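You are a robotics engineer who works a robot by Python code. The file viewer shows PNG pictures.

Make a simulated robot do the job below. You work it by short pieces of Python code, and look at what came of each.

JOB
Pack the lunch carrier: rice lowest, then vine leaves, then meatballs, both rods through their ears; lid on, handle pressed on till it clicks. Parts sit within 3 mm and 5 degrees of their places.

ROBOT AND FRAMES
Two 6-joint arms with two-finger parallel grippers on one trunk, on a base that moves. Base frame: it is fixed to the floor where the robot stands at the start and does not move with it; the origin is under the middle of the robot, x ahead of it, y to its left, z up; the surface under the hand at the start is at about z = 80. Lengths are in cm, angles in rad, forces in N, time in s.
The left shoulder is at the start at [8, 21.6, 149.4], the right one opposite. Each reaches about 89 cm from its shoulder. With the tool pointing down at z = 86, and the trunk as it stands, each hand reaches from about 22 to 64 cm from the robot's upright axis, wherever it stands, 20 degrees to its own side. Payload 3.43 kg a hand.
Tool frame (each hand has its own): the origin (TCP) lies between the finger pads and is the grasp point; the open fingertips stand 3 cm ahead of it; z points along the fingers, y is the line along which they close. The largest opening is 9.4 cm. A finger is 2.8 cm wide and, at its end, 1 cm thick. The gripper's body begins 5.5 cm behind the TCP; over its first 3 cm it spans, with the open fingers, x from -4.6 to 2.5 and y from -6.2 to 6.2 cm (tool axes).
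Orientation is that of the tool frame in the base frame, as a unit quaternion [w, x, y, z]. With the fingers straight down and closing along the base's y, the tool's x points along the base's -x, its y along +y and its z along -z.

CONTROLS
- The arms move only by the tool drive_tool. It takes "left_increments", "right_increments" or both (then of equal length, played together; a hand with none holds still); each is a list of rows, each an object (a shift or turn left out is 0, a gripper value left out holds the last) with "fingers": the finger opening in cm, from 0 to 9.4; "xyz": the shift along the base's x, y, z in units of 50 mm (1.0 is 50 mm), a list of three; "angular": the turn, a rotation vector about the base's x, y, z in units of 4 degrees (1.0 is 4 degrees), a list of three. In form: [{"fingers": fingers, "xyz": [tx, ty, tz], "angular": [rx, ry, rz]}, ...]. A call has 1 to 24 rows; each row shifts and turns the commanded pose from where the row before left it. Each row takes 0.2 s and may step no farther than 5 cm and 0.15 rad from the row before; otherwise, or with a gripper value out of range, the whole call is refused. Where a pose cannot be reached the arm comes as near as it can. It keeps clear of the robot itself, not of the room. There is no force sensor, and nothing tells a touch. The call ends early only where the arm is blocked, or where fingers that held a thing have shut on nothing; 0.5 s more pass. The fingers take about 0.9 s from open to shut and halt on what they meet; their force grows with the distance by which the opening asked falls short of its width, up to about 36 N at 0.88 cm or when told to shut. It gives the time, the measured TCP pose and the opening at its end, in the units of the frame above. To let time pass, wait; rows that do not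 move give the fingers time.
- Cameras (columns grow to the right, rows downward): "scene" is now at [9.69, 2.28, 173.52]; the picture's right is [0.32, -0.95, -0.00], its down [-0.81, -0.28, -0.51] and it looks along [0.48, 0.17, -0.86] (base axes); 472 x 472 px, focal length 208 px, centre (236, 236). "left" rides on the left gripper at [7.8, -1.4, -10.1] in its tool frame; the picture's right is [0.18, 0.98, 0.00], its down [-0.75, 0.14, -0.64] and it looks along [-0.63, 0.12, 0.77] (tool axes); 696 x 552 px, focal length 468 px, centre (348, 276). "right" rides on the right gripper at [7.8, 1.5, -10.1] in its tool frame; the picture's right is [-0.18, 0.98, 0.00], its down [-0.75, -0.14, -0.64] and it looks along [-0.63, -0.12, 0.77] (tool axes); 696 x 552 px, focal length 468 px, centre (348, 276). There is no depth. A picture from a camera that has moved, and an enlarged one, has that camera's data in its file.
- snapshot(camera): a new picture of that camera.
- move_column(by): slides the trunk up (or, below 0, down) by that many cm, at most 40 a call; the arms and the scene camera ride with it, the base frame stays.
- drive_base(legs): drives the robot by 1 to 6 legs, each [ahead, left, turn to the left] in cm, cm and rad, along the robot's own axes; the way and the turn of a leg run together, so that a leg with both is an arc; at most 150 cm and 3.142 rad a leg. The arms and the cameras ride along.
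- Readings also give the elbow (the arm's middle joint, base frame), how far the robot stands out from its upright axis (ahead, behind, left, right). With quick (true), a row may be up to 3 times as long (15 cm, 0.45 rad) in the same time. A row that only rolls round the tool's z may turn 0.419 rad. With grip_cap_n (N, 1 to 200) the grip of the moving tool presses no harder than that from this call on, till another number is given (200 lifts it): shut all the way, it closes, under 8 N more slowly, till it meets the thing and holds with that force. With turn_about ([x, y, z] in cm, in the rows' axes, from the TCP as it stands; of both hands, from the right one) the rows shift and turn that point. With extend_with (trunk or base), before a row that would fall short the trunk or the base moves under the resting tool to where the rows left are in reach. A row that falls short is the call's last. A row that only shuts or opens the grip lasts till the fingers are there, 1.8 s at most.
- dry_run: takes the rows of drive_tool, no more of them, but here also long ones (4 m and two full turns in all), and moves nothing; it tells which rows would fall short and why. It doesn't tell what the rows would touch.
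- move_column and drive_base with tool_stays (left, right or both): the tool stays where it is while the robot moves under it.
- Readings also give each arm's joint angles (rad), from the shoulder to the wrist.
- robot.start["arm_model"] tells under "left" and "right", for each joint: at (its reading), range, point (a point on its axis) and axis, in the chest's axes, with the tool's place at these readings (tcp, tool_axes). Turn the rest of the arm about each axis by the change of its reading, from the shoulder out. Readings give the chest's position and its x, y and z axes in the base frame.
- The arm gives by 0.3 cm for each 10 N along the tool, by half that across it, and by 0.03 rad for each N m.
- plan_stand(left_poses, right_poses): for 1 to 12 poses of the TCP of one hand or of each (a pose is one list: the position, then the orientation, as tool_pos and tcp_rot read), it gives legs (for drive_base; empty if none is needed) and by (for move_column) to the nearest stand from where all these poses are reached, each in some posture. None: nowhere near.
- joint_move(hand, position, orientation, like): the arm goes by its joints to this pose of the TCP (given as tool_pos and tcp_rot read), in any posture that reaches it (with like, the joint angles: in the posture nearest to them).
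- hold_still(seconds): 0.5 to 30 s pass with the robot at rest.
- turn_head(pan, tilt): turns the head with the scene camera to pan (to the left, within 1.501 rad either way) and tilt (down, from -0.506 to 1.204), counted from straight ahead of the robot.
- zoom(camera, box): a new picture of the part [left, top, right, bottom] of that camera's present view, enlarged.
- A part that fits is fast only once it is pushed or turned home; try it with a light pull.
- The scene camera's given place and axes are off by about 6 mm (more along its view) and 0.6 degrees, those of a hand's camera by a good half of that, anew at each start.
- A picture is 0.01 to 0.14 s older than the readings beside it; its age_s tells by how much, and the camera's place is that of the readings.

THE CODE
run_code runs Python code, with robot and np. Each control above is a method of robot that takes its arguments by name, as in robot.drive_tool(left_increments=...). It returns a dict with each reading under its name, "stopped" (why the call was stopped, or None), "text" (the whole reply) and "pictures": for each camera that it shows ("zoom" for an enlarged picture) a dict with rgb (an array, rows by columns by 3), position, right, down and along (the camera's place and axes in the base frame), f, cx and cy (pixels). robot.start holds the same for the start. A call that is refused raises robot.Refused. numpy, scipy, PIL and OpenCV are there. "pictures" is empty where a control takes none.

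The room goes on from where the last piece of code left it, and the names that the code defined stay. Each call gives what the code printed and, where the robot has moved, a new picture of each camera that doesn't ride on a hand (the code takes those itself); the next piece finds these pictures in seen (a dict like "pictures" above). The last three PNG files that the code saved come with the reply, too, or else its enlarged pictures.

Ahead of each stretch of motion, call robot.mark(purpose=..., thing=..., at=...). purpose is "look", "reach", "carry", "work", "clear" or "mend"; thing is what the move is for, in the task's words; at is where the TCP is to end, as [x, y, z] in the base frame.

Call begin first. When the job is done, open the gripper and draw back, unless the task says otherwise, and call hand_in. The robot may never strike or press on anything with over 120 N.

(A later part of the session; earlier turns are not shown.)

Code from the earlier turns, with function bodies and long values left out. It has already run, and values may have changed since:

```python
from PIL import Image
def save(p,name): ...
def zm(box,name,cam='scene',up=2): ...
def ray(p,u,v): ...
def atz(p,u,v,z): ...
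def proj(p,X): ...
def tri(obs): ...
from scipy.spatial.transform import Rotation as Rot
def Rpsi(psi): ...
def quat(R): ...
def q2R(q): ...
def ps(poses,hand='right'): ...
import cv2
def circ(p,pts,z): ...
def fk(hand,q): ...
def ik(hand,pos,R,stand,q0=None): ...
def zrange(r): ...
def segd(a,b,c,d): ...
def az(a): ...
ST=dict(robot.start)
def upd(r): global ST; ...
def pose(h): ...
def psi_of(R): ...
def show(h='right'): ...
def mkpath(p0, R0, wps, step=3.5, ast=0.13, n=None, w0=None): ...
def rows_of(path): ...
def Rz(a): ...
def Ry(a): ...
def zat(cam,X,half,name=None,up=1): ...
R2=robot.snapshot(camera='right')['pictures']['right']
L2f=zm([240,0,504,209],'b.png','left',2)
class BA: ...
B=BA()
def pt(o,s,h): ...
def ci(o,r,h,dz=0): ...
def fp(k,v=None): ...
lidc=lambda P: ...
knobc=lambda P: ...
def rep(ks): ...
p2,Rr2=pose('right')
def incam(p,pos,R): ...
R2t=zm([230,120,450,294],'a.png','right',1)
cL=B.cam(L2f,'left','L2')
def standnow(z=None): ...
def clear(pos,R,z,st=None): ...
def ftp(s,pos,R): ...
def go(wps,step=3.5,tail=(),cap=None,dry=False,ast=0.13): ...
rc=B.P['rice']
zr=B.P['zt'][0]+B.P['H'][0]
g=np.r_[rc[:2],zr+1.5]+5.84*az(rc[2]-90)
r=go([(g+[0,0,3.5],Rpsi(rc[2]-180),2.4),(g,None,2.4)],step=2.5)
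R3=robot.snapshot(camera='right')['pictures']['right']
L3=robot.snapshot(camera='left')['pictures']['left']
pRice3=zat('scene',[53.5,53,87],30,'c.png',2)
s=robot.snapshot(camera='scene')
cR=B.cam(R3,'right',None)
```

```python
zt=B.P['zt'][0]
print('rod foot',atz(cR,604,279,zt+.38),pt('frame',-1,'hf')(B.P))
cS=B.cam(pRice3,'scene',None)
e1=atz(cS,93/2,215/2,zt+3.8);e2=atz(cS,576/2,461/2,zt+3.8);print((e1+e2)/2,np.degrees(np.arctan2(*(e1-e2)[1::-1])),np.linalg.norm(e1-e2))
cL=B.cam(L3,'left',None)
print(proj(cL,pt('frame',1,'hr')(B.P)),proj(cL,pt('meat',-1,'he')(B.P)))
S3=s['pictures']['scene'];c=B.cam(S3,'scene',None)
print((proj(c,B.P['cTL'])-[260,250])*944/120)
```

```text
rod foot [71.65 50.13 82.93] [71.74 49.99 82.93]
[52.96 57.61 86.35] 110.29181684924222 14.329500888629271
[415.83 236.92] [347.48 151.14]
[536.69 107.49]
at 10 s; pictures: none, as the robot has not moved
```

```python
rc=np.array([52.95,57.68,110.3]);g=np.r_[rc[:2],zr+1.5]+5.84*az(rc[2]-90);print(g)
robot.mark(purpose='mend',thing='rice tin',at=g.tolist())
p,R=pose('right')
r=go([(p+[0,0.3,2.8],Rz(.5)@R),(g+[0,0,4.2],Rz(2.5)@R)],step=2.0)
R4=robot.snapshot(camera='right')['pictures']['right'];save(R4,'a.png')
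pRice4=zat('scene',[53,57.6,87],30,'c.png',2)
```

```text
[58.43 59.71 88.52]
right [58.58 59.87 91.15] psi -69.80 z axis [-0.07 -0.09] w 2.3 q [-0.583, 0.347, 0.0, 1.328, 0.0, -1.677, 2.328] chest [19.47, 31.85, 144.75] base [19.57, 31.49, 0.521]
at 12 s; pictures: scene, a.png, c.png
```

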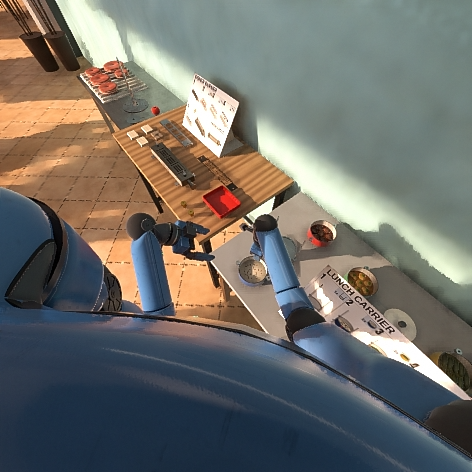

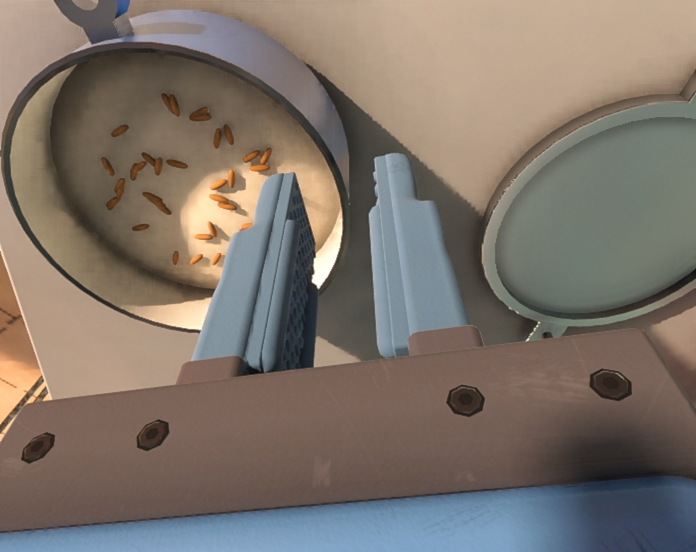

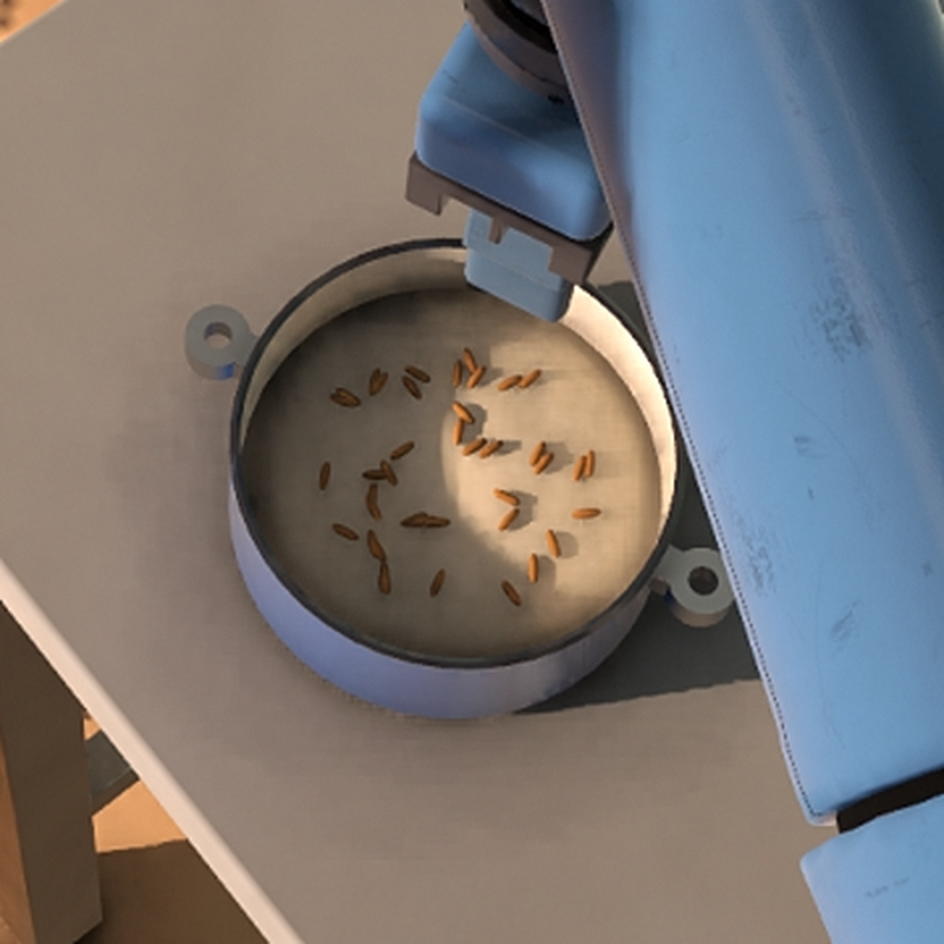

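```python
cR=B.cam(R4,'right',None)
cc,er=circ(cR,[(1,160),(30,80),(130,41),(230,63),(300,118),(349,220),(335,268),(60,275),(150,326)],zr);print(cc,er)
p,R=pose('right');print('in tool',R.T@(np.r_[cc[:2],zr]-p))
g=np.r_[cc[:2],zr+1.45]+5.84*az(20.3);print(g)
assert np.linalg.norm((g-p)[:2])<.6
robot.mark(purpose='reach',thing='rice tin',at=g.tolist())
r=go([(g,None)],step=1.5,tail=[{'fingers':0}])
R5=robot.snapshot(camera='right')['pictures']['right'];save(R5,'a.png');pose5=pose('right')
```

```text
[52.82 57.41  6.02] 0.09209626773235424
in tool [-0.31 -6.25  4.14]
[58.29 59.44 88.47]
right [58.14 59.31 88.59] psi -69.80 z axis [ 0.09 -0.07] w 0.34 q [-0.586, 0.33, 0.0, 1.269, 0.0, -1.6, 2.332] chest [19.45, 31.83, 144.75] base [19.57, 31.48, 0.521]
at 13 s; pictures: scene, a.png
```

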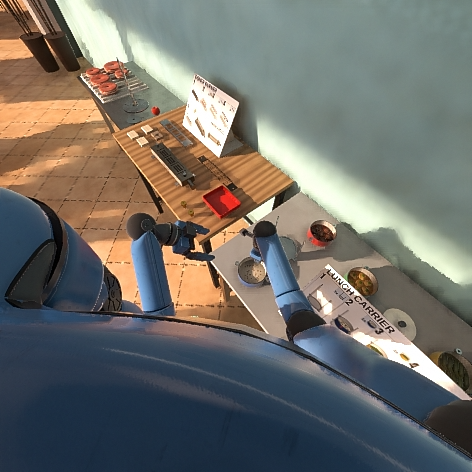

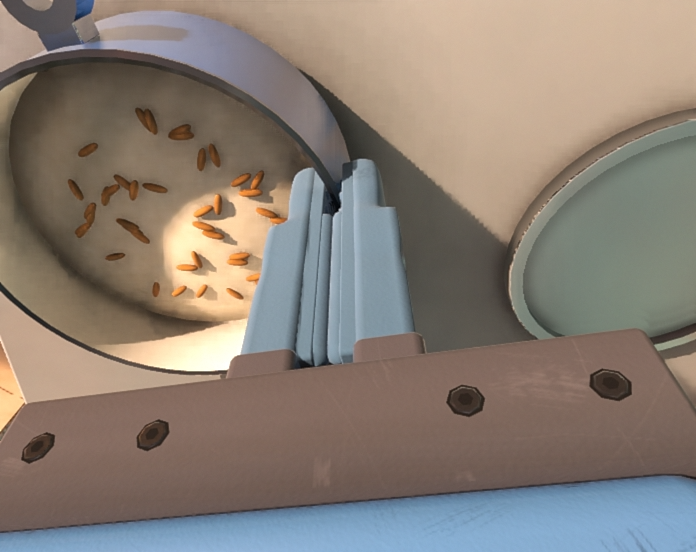

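```python
fr=B.P['frame'].copy();G=np.r_[fr[:2],0]+5.84*az(fr[2]-90);print(G)
robot.mark(purpose='carry',thing='rice tin',at=[G[0],G[1],88.8])
p,R=pose('right')
r=go([(p+[0,0,3],R),([60.2,58.6,97.5],Rpsi(-80))],step=2.0)
R6=robot.snapshot(camera='right')['pictures']['right'];save(R6,'a.png');pose6=pose('right')
L6=robot.snapshot(camera='left')['pictures']['left'];save(L6,'b.png')
```

```text
[77.89 56.88  0.  ]
right [60.29 58.54 97.51] psi -80.18 z axis [0.19 0.59] w 0.35 q [-0.538, 0.347, 0.0, 1.525, 0.0, -1.864, 2.463] chest [19.49, 31.85, 144.75] base [19.57, 31.48, 0.521]
at 15 s; pictures: scene, a.png, b.png
```

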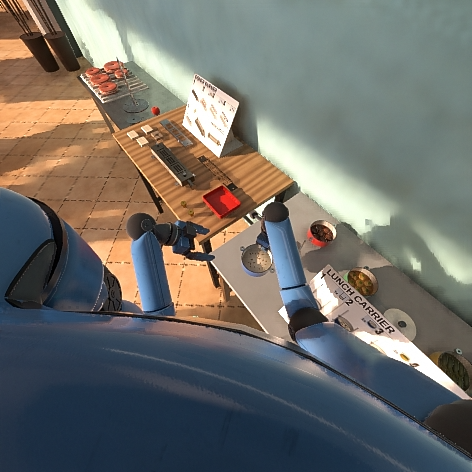

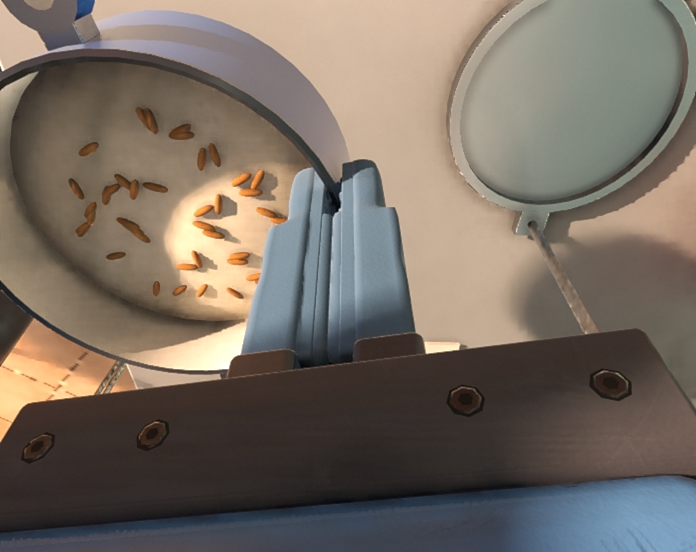

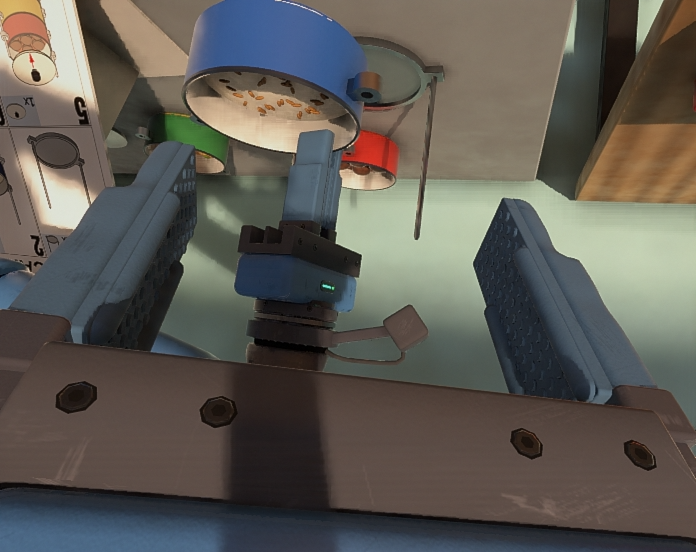

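```python
wps=[([70,57.5,103.4],Rpsi(-88)),([75.5,57,105.8],Rpsi(-92)),(G+[0,0,104.6],Rpsi(fr[2]-180))]
go(wps,dry=True)
r=go(wps,step=2.8)
L7=robot.snapshot(camera='left')['pictures']['left'];pose7=pose('right')
L7z=zm([255,160,475,334],'b.png','left',2)
S7=zat('scene',[72,57,101],36,'a.png',2)
R7=robot.snapshot(camera='right')['pictures']['right'];save(R7,'c.png')
```

```text
7 every row is in reach
right [ 77.8   57.   104.67] psi -92.68 z axis [-0.25 -0.24] w 0.35 q [-0.251, 0.675, 0.0, 1.208, -0.002, -1.89, 2.395] chest [19.51, 31.86, 144.75] base [19.57, 31.48, 0.521]
at 18 s; pictures: scene, b.png, a.png, c.png
```

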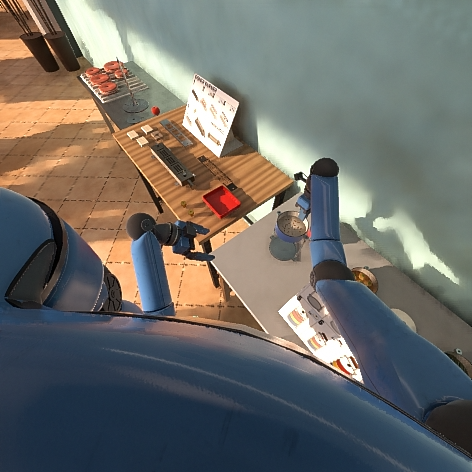

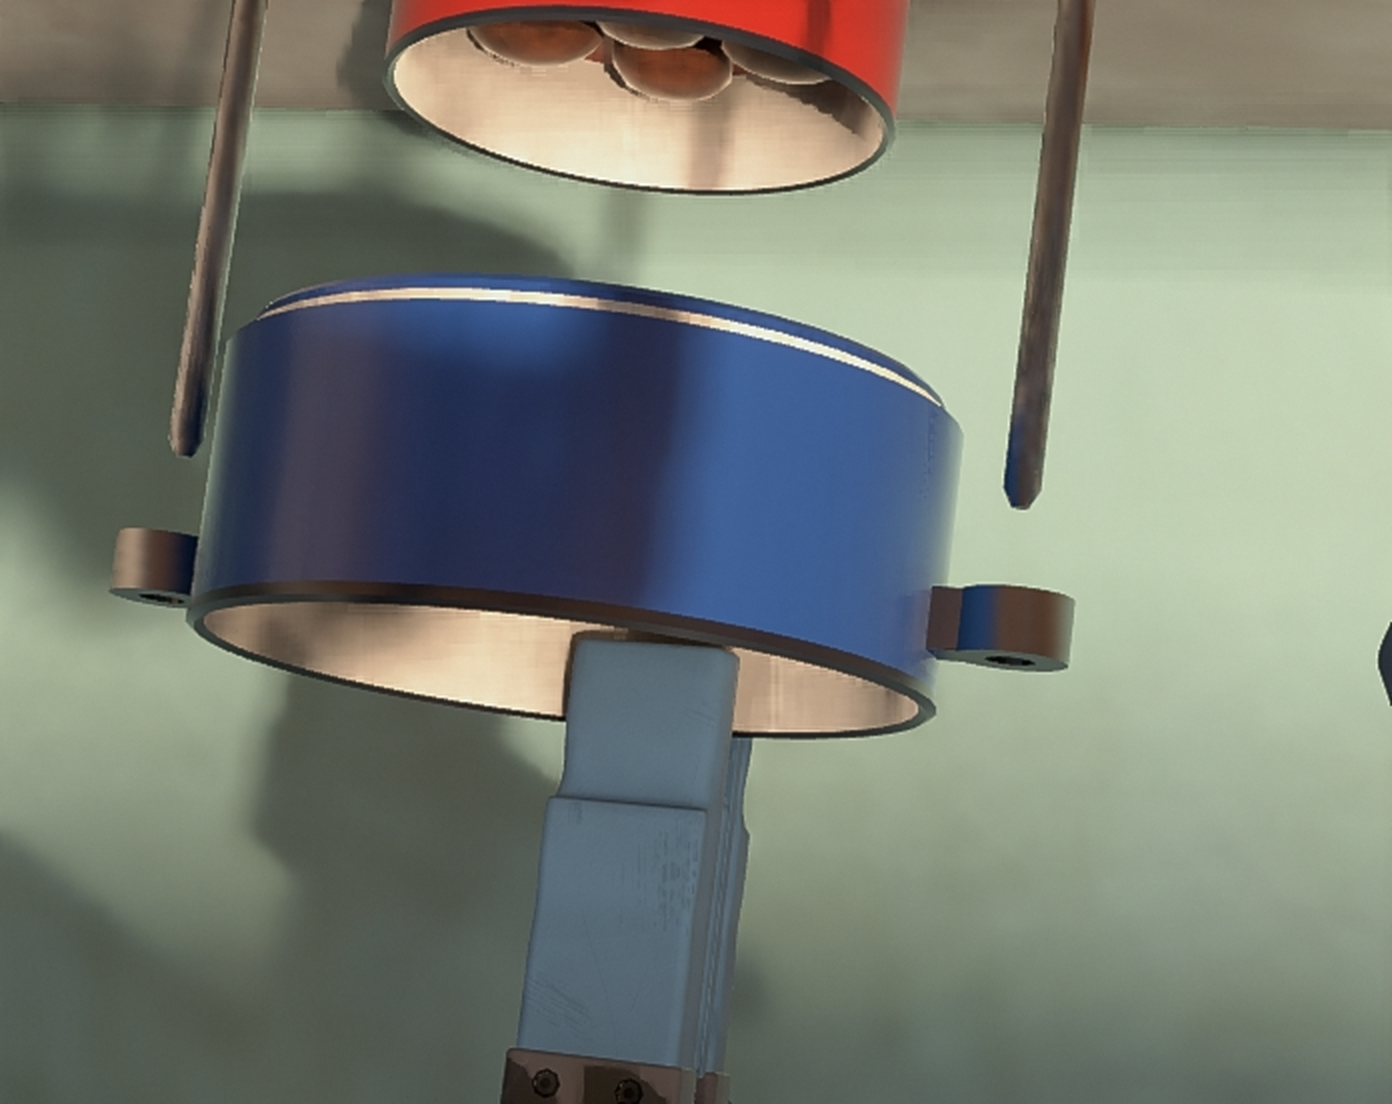

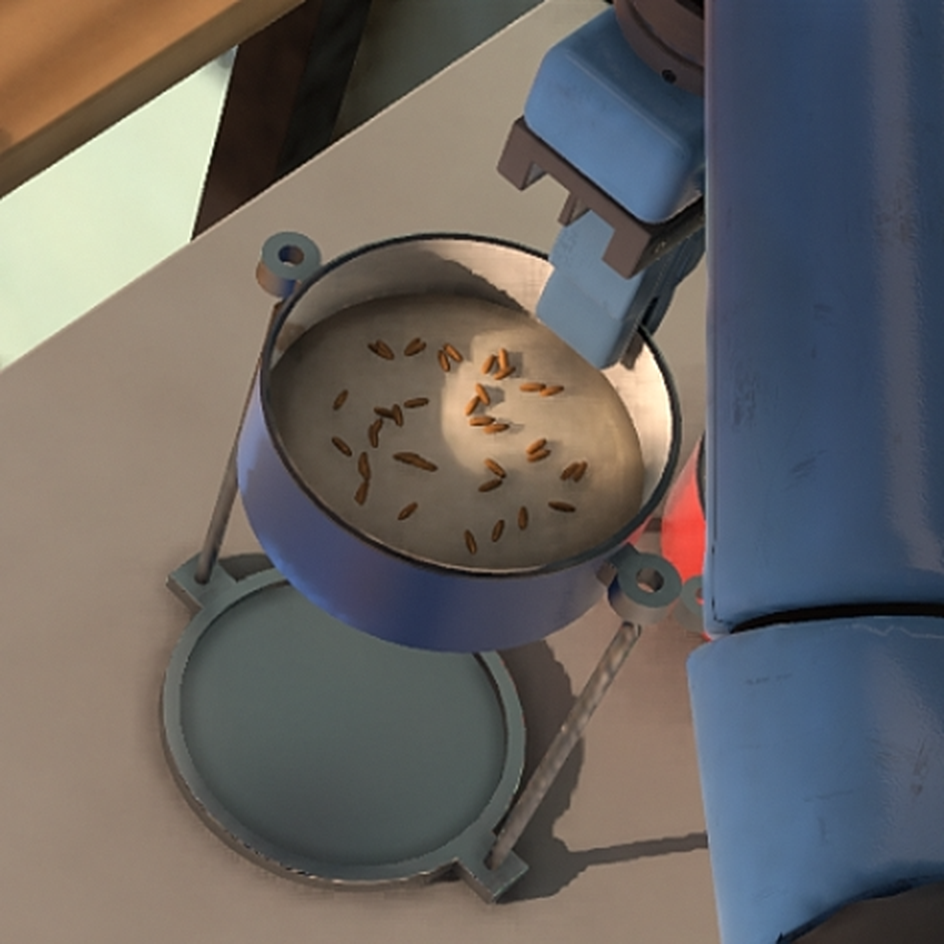

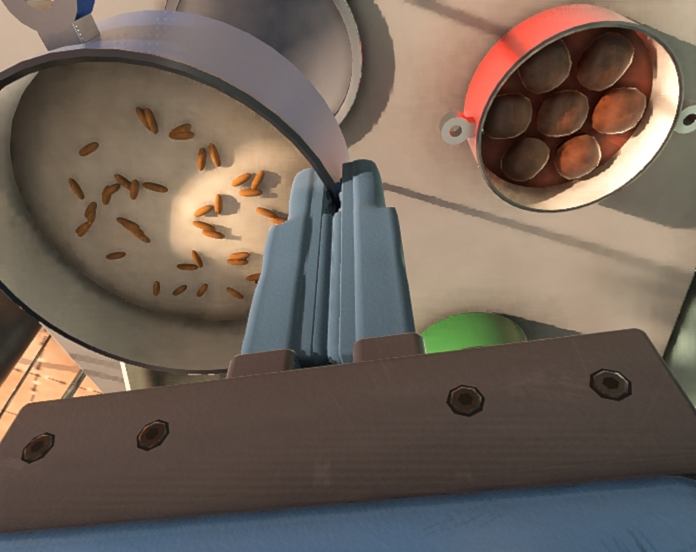

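```python
def tinpose(name):
    def T(P):
        v=P[name];return v[:3],Rot.from_rotvec(np.radians([v[4],v[5],0])).as_matrix()@Rz(v[3])
    ear=lambda s:(lambda P:T(P)[0]+T(P)[1]@np.array([s*P['E'][0],0,0]))
    rimc=lambda P:(T(P)[0]+T(P)[1]@np.array([0,0,(P['H']-P['he'])[0]]),P['Ro'][0],T(P)[1])
    return ear,rimc
B.add('t7',[72,57,102.4,87,0,0],[5,5,5,10,5,5]);ear,rimc=tinpose('t7')
B.ob(L7z,'left','L7',[('p',pt('frame',1,'hr'),(1020,507)),('p',pt('frame',-1,'hr'),(183,456)),('p',ear(1),(1011,660)),('p',ear(-1),(163,597)),
   ('c',rimc,[(185,619),(937,709),(800,740),(400,703)]),('c',ci('meat','Ro','H'),[(383,68),(896,130),(720,196)])],2)
B.ob(S7,'scene','S7',[('p',pt('frame',1,'hf'),(202,577)),('p',pt('frame',-1,'hf'),(495,862)),('p',ear(1),(292,255)),('p',ear(-1),(650,580)),('c',rimc,[(445,233),(259,375),(683,432),(500,577)]),
   ('c',ci('frame','Rf','hf'),[(164,700),(525,735),(360,879)])],2)
R7m=zm([430,0,696,211],'c.png','right',1)
B.ob(R7,'right','R7',[('p',pt('meat',-1,'he'),(455,130)),('c',ci('meat','Ro','H'),[(474,140),(548,212),(685,80),(615,20)])],sig=.8)
B.solve();rep(['t7','frame','zt','hr','E','meat'])
for s_ in(1,-1): print(ear(s_)(B.P)-pt('frame',s_,'hr')(B.P))
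```

```text
cost 53.4 n 390 [('L0', 1.8), ('S2', 1.2), ('R2', 3.6), ('L0', 1.5), ('R2', 2.3), ('S0', 0.9), ('L2', 1.6), ('S2', 1.0), ('S2', 0.2), ('S2', 0.5), ('S0', 0.8), ('S0', 0.4), ('S0', 0.1), ('R1', 0.3), ('R1', 0.1), ('L1', 0.1), ('R2tool', 0.7), ('L2', 0.6), ('L7', 1.6), ('S7', 1.1), ('R7', 1.1)]
t7 [71.822, 57.356, 102.273, 87.066, -0.453, -1.511] +- [0.11 0.11 0.11 0.4  0.22 0.57]
frame [72.09, 57.181, 87.55] +- [0.09 0.1  0.19]
zt [82.496] +- [0.14]
hr [17.315] +- [0.09]
E [7.172] +- [0.02]
meat [90.299, 50.106, -10.395] +- [0.11 0.12 0.26]
[-0.21  0.17  2.42]
[-0.33  0.18  2.51]
at 18 s; pictures: c.png
```

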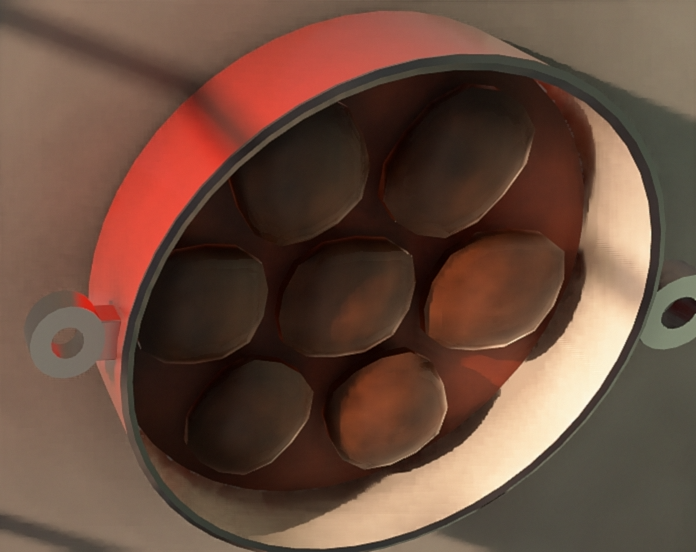

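```python
def overlay(p,c,name,curves=(),pts=(),crop=None,up=3):
    im=p['rgb'];x0,y0,x1,y1=crop or (0,0,im.shape[1],im.shape[0])
    im=cv2.resize(np.ascontiguousarray(im[y0:y1,x0:x1]),None,fx=up,fy=up,interpolation=cv2.INTER_CUBIC)
    for X in curves:
        uv=(proj(c,X)-[x0,y0])*up-.5
        for u,v in uv: cv2.circle(im,(int(u*16),int(v*16)),12,(0,255,0),-1,cv2.LINE_AA,4)
    for X in pts:
        u,v=(proj(c,X)-[x0,y0])*up-.5;cv2.circle(im,(int(u*16),int(v*16)),28,(255,0,0),-1,cv2.LINE_AA,4)
    Image.fromarray(im).save(name)
def ring(C,r,R=np.eye(3),n=90):
    a=np.linspace(0,2*np.pi,n,endpoint=False);return C+np.c_[r*np.cos(a),r*np.sin(a),0*a]@R.T
def rodl(s,ex=3): return np.linspace(pt('frame',s,'hf')(B.P),pt('frame',s,'hr')(B.P)+[0,0,ex],40)
overlay(S7,B.cam(S7,'scene','S7'),'a.png',[rodl(1),rodl(-1),ring(*rimc(B.P)),ring(*ci('frame','Rf','hf')(B.P))],[ear(1)(B.P),ear(-1)(B.P)],crop=(70,100,360,460))
overlay(L7z,B.cam(L7z,'left','L7'),'b.png',[rodl(1),rodl(-1),ring(*rimc(B.P))],[ear(1)(B.P),ear(-1)(B.P)],up=2)
overlay(R7,B.cam(R7,'right','R7'),'c.png',[rodl(1),ring(*rimc(B.P)),ring(ear(1)(B.P),.42,n=20),ring(*ci('frame','Rf','hf')(B.P))],[ear(1)(B.P),ear(-1)(B.P)],crop=(0,0,450,400),up=2)
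```

```text
at 18 s; pictures: a.png, b.png, c.png
```

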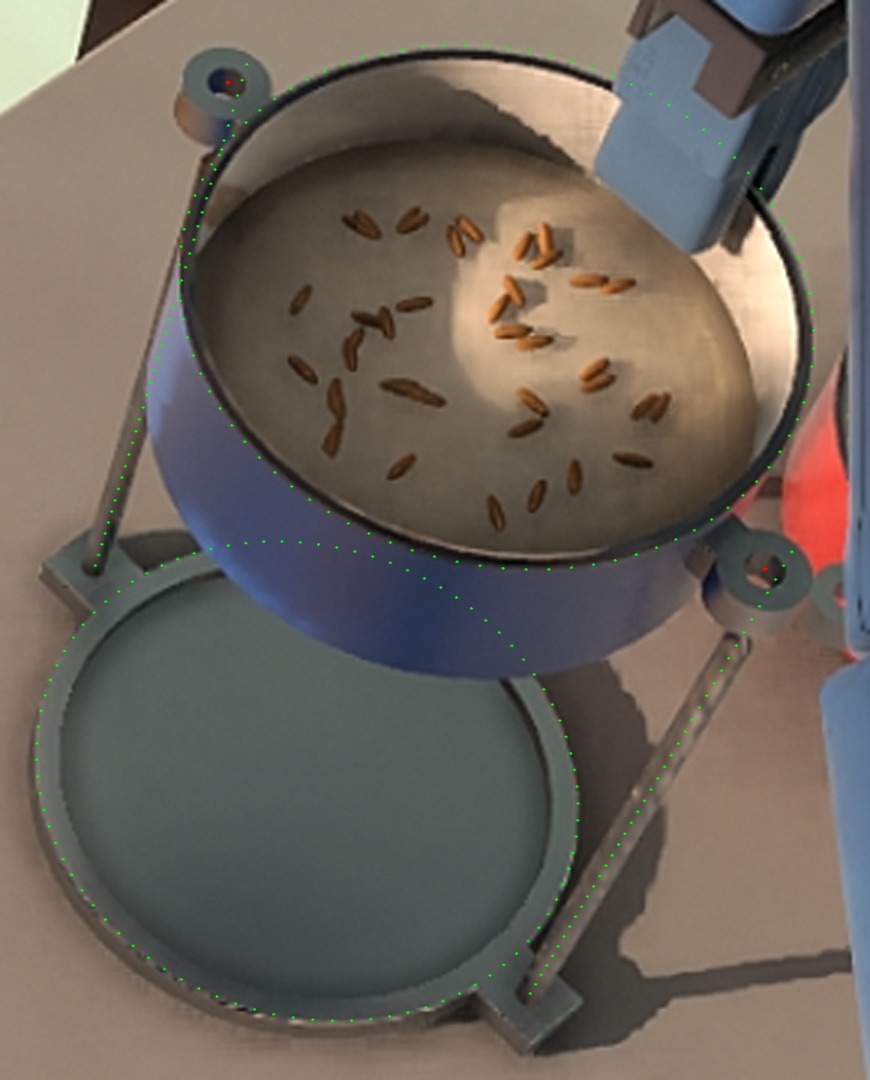

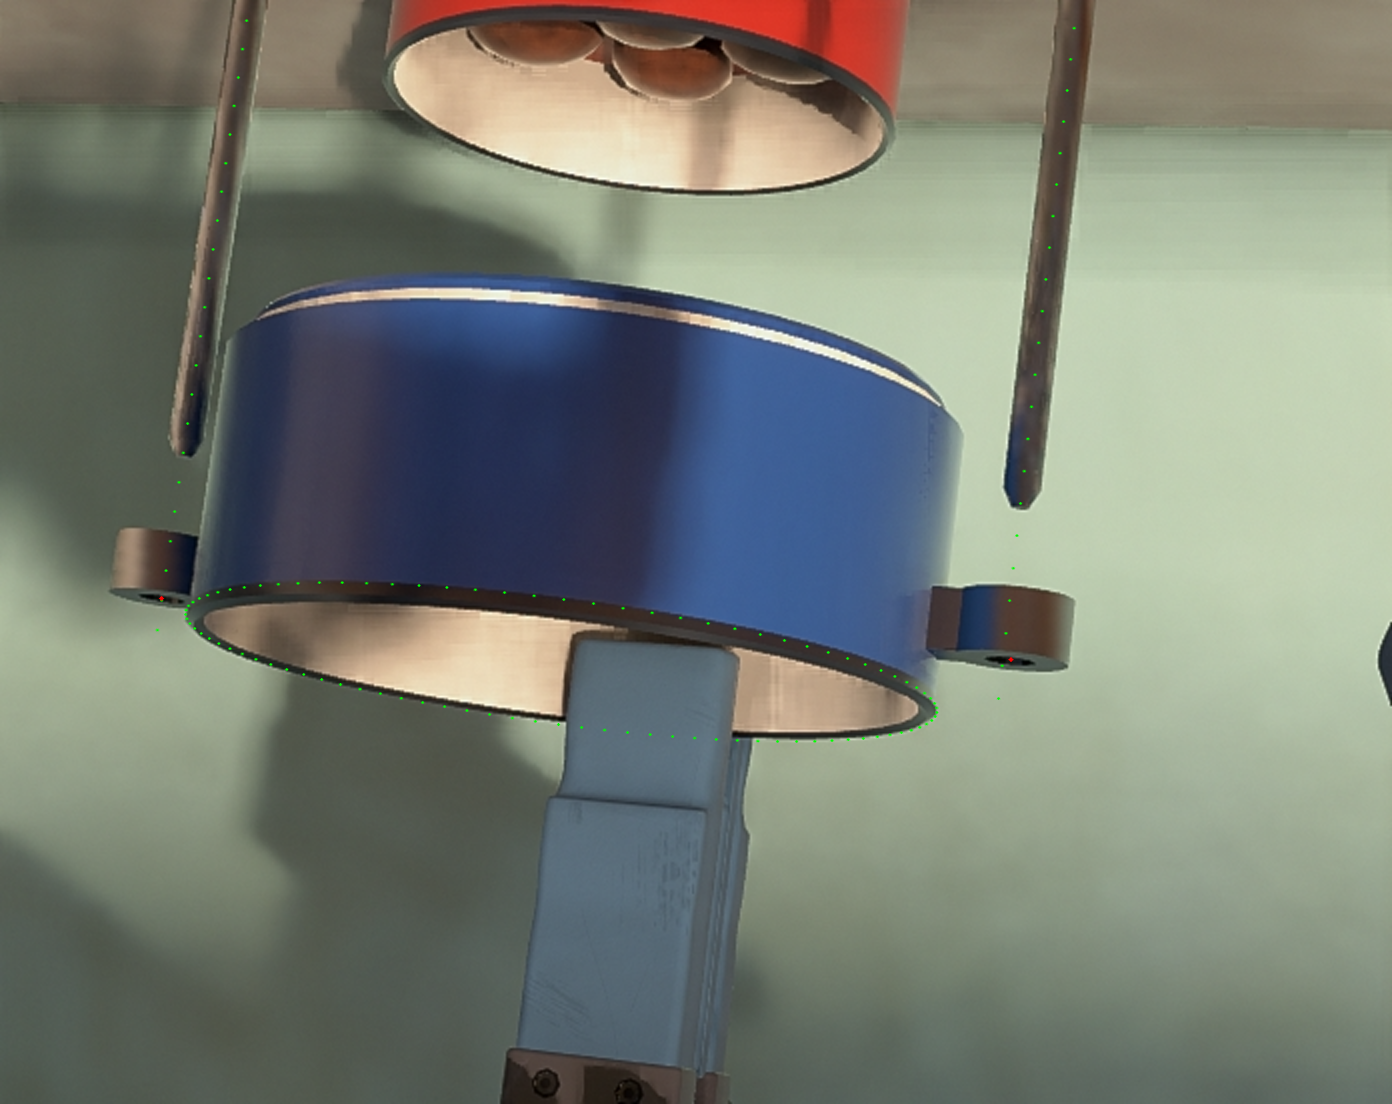

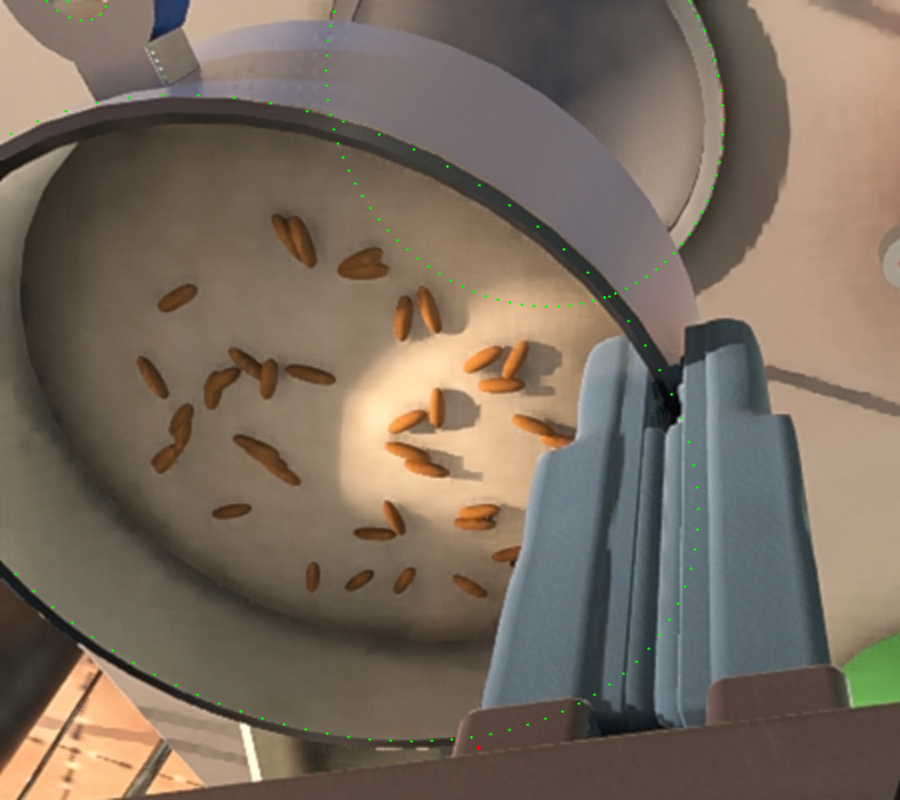

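```python
def nudge(d,rot=(0,0,0),about=None,n=2,tail=()):
    d=np.array(d,float);rot=np.array(rot,float)
    if about is not None:
        p,_=pose('right');a=p-np.array(about);d=d+Rot.from_rotvec(np.radians(rot)).apply(a)-a
    rows=[{'xyz':(d/5/n).tolist(),'angular':(rot/4/n).tolist()} for _ in range(n)]+list(tail)
    r=upd(robot.drive_tool(right_increments=rows));show();return r
nudge([.24,-.15,-1.0],[0.2,0,.45],about=B.P['t7'][:3])
L8z=zm([255,160,475,334],'b.png','left',2);pose8=pose('right')
S8=zat('scene',[72,57,101],36,'a.png',2)
```

```text
right [ 78.02  56.82 103.62] psi -91.95 z axis [-0.57 -0.4 ] w 0.35 q [-0.246, 0.675, 0.0, 1.175, 0.003, -1.862, 2.381] chest [19.52, 31.85, 144.75] base [19.57, 31.48, 0.521]
at 19 s; pictures: scene, b.png, a.png
```

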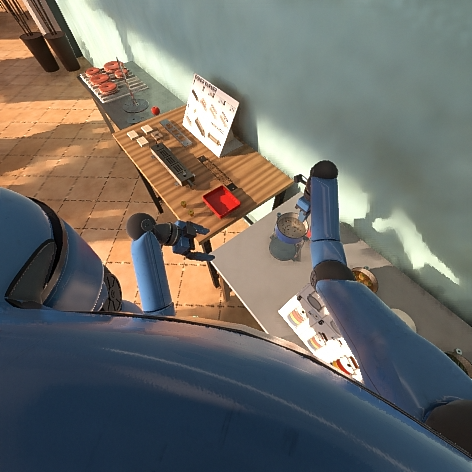

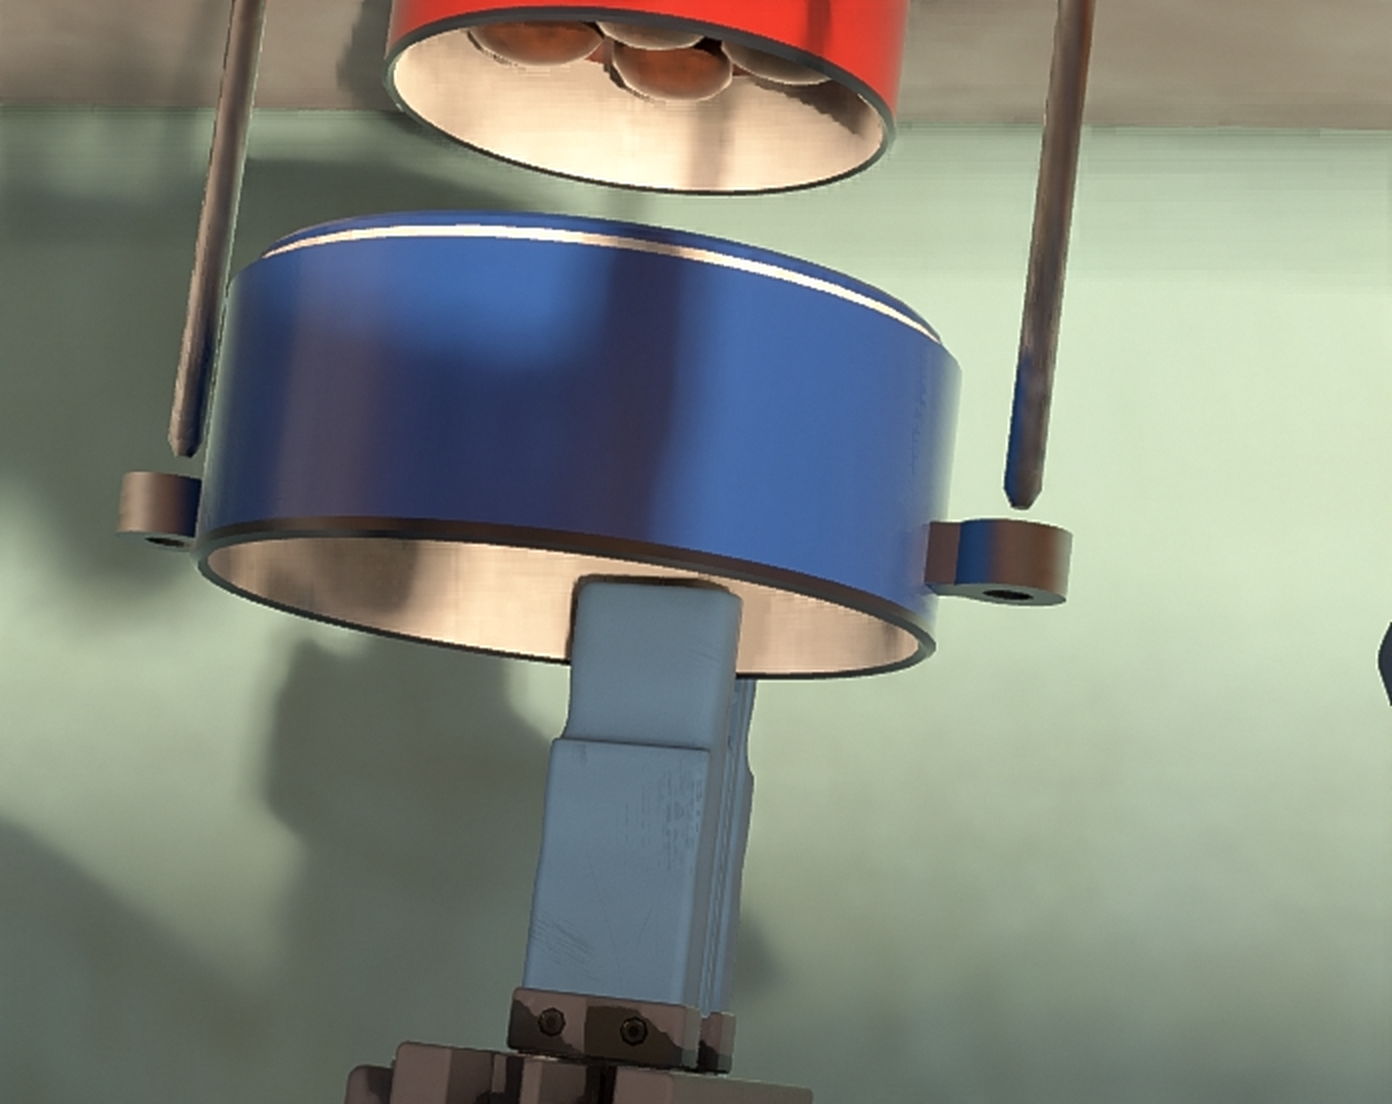

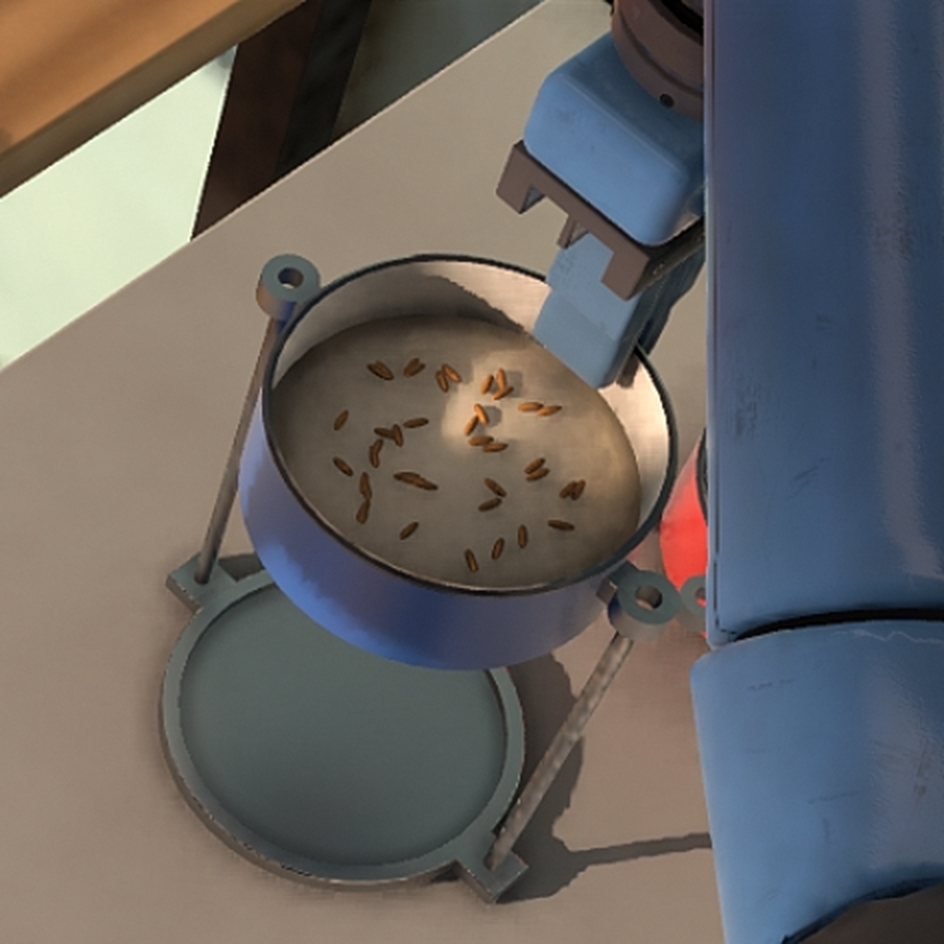

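```python
cS=B.cam(S8,'scene','S7');cL=B.cam(L8z,'left','L7')
for s_,a,b in((1,(290,277),(1009,595)),(-1,(648,598),(170,540))):
    X,e=tri([(cS,a[0]/2,a[1]/2),(cL,b[0]/2,b[1]/2)]);print(X-pt('frame',s_,'hr')(B.P),e)
nudge([0,0,-2.6],n=5)
L9z=zm([255,160,475,334],'b.png','left',1)
S9=zat('scene',[72,57,101],36,'a.png',2)
```

```text
[-0.18  0.02  1.42] [array([ 0.1, -0. ]), array([0.1, 0.1])]
[-0.11  0.02  1.46] [array([ 0. , -0.6]), array([-0.7, -0.5])]
right [ 77.93  56.89 101.06] psi -92.11 z axis [-0.49 -0.32] w 0.35 q [-0.246, 0.665, 0.0, 1.114, 0.002, -1.791, 2.382] chest [19.58, 31.75, 144.9] base [19.57, 31.48, 0.521]
at 21 s; pictures: scene, b.png, a.png
```

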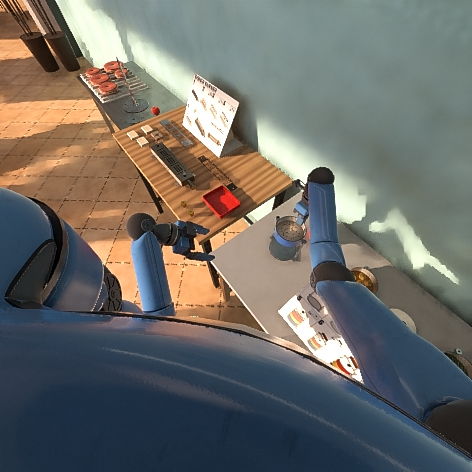

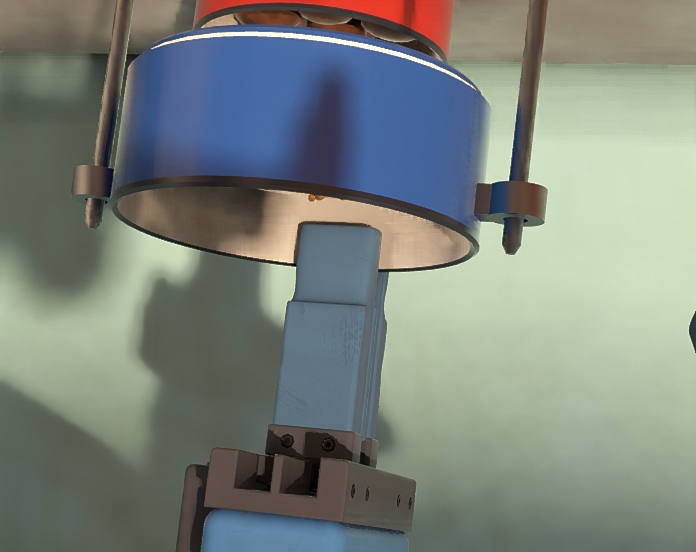

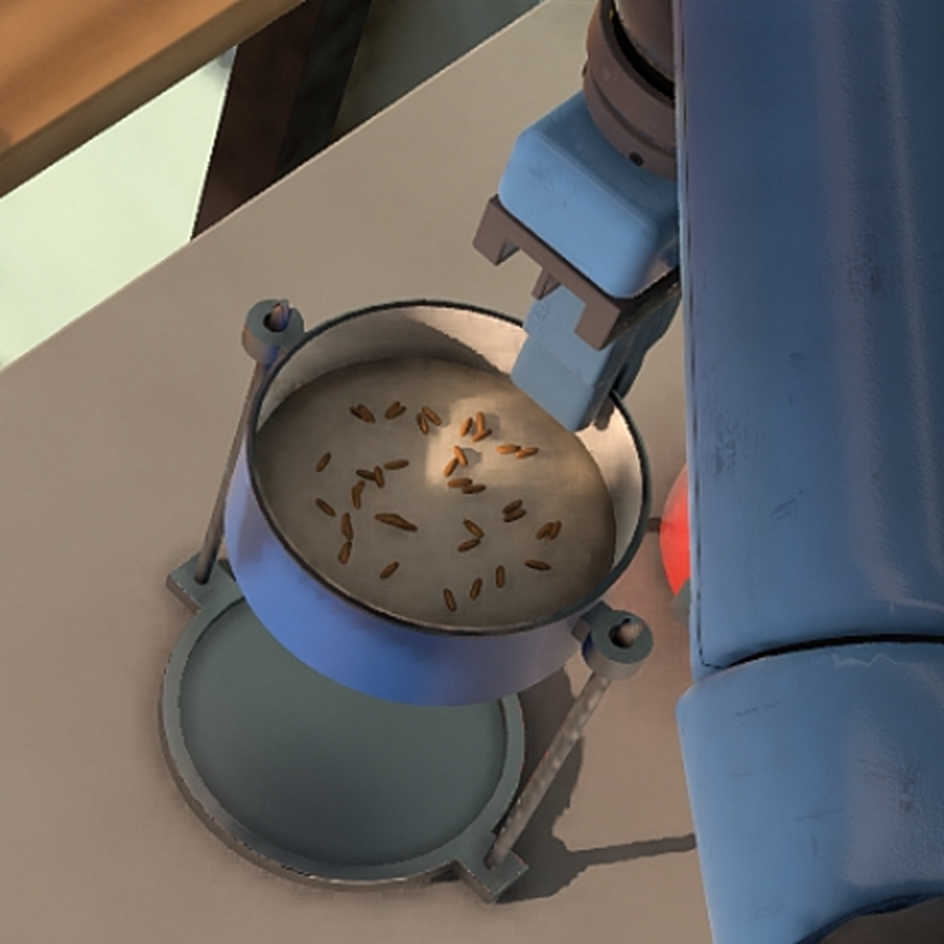

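```python
p,R=pose('right')
go([(p+[.08,0,89.2-p[2]],None)],step=1.3,dry=True)
r=go([(p+[.08,0,89.2-p[2]],None)],step=1.3)
L10z=zm([270,10,490,184],'b.png','left',2)
S10=zat('scene',[72,57,90],36,'a.png',2)
R10=robot.snapshot(camera='right')['pictures']['right'];save(R10,'c.png')
```

```text
11 every row is in reach
right [78.02 56.94 89.23] psi -92.11 z axis [-0.49 -0.32] w 0.35 q [-0.246, 0.744, 0.0, 0.586, 0.003, -1.342, 2.379] chest [19.55, 31.75, 144.9] base [19.57, 31.48, 0.521]
at 23 s; pictures: scene, b.png, a.png, c.png
```

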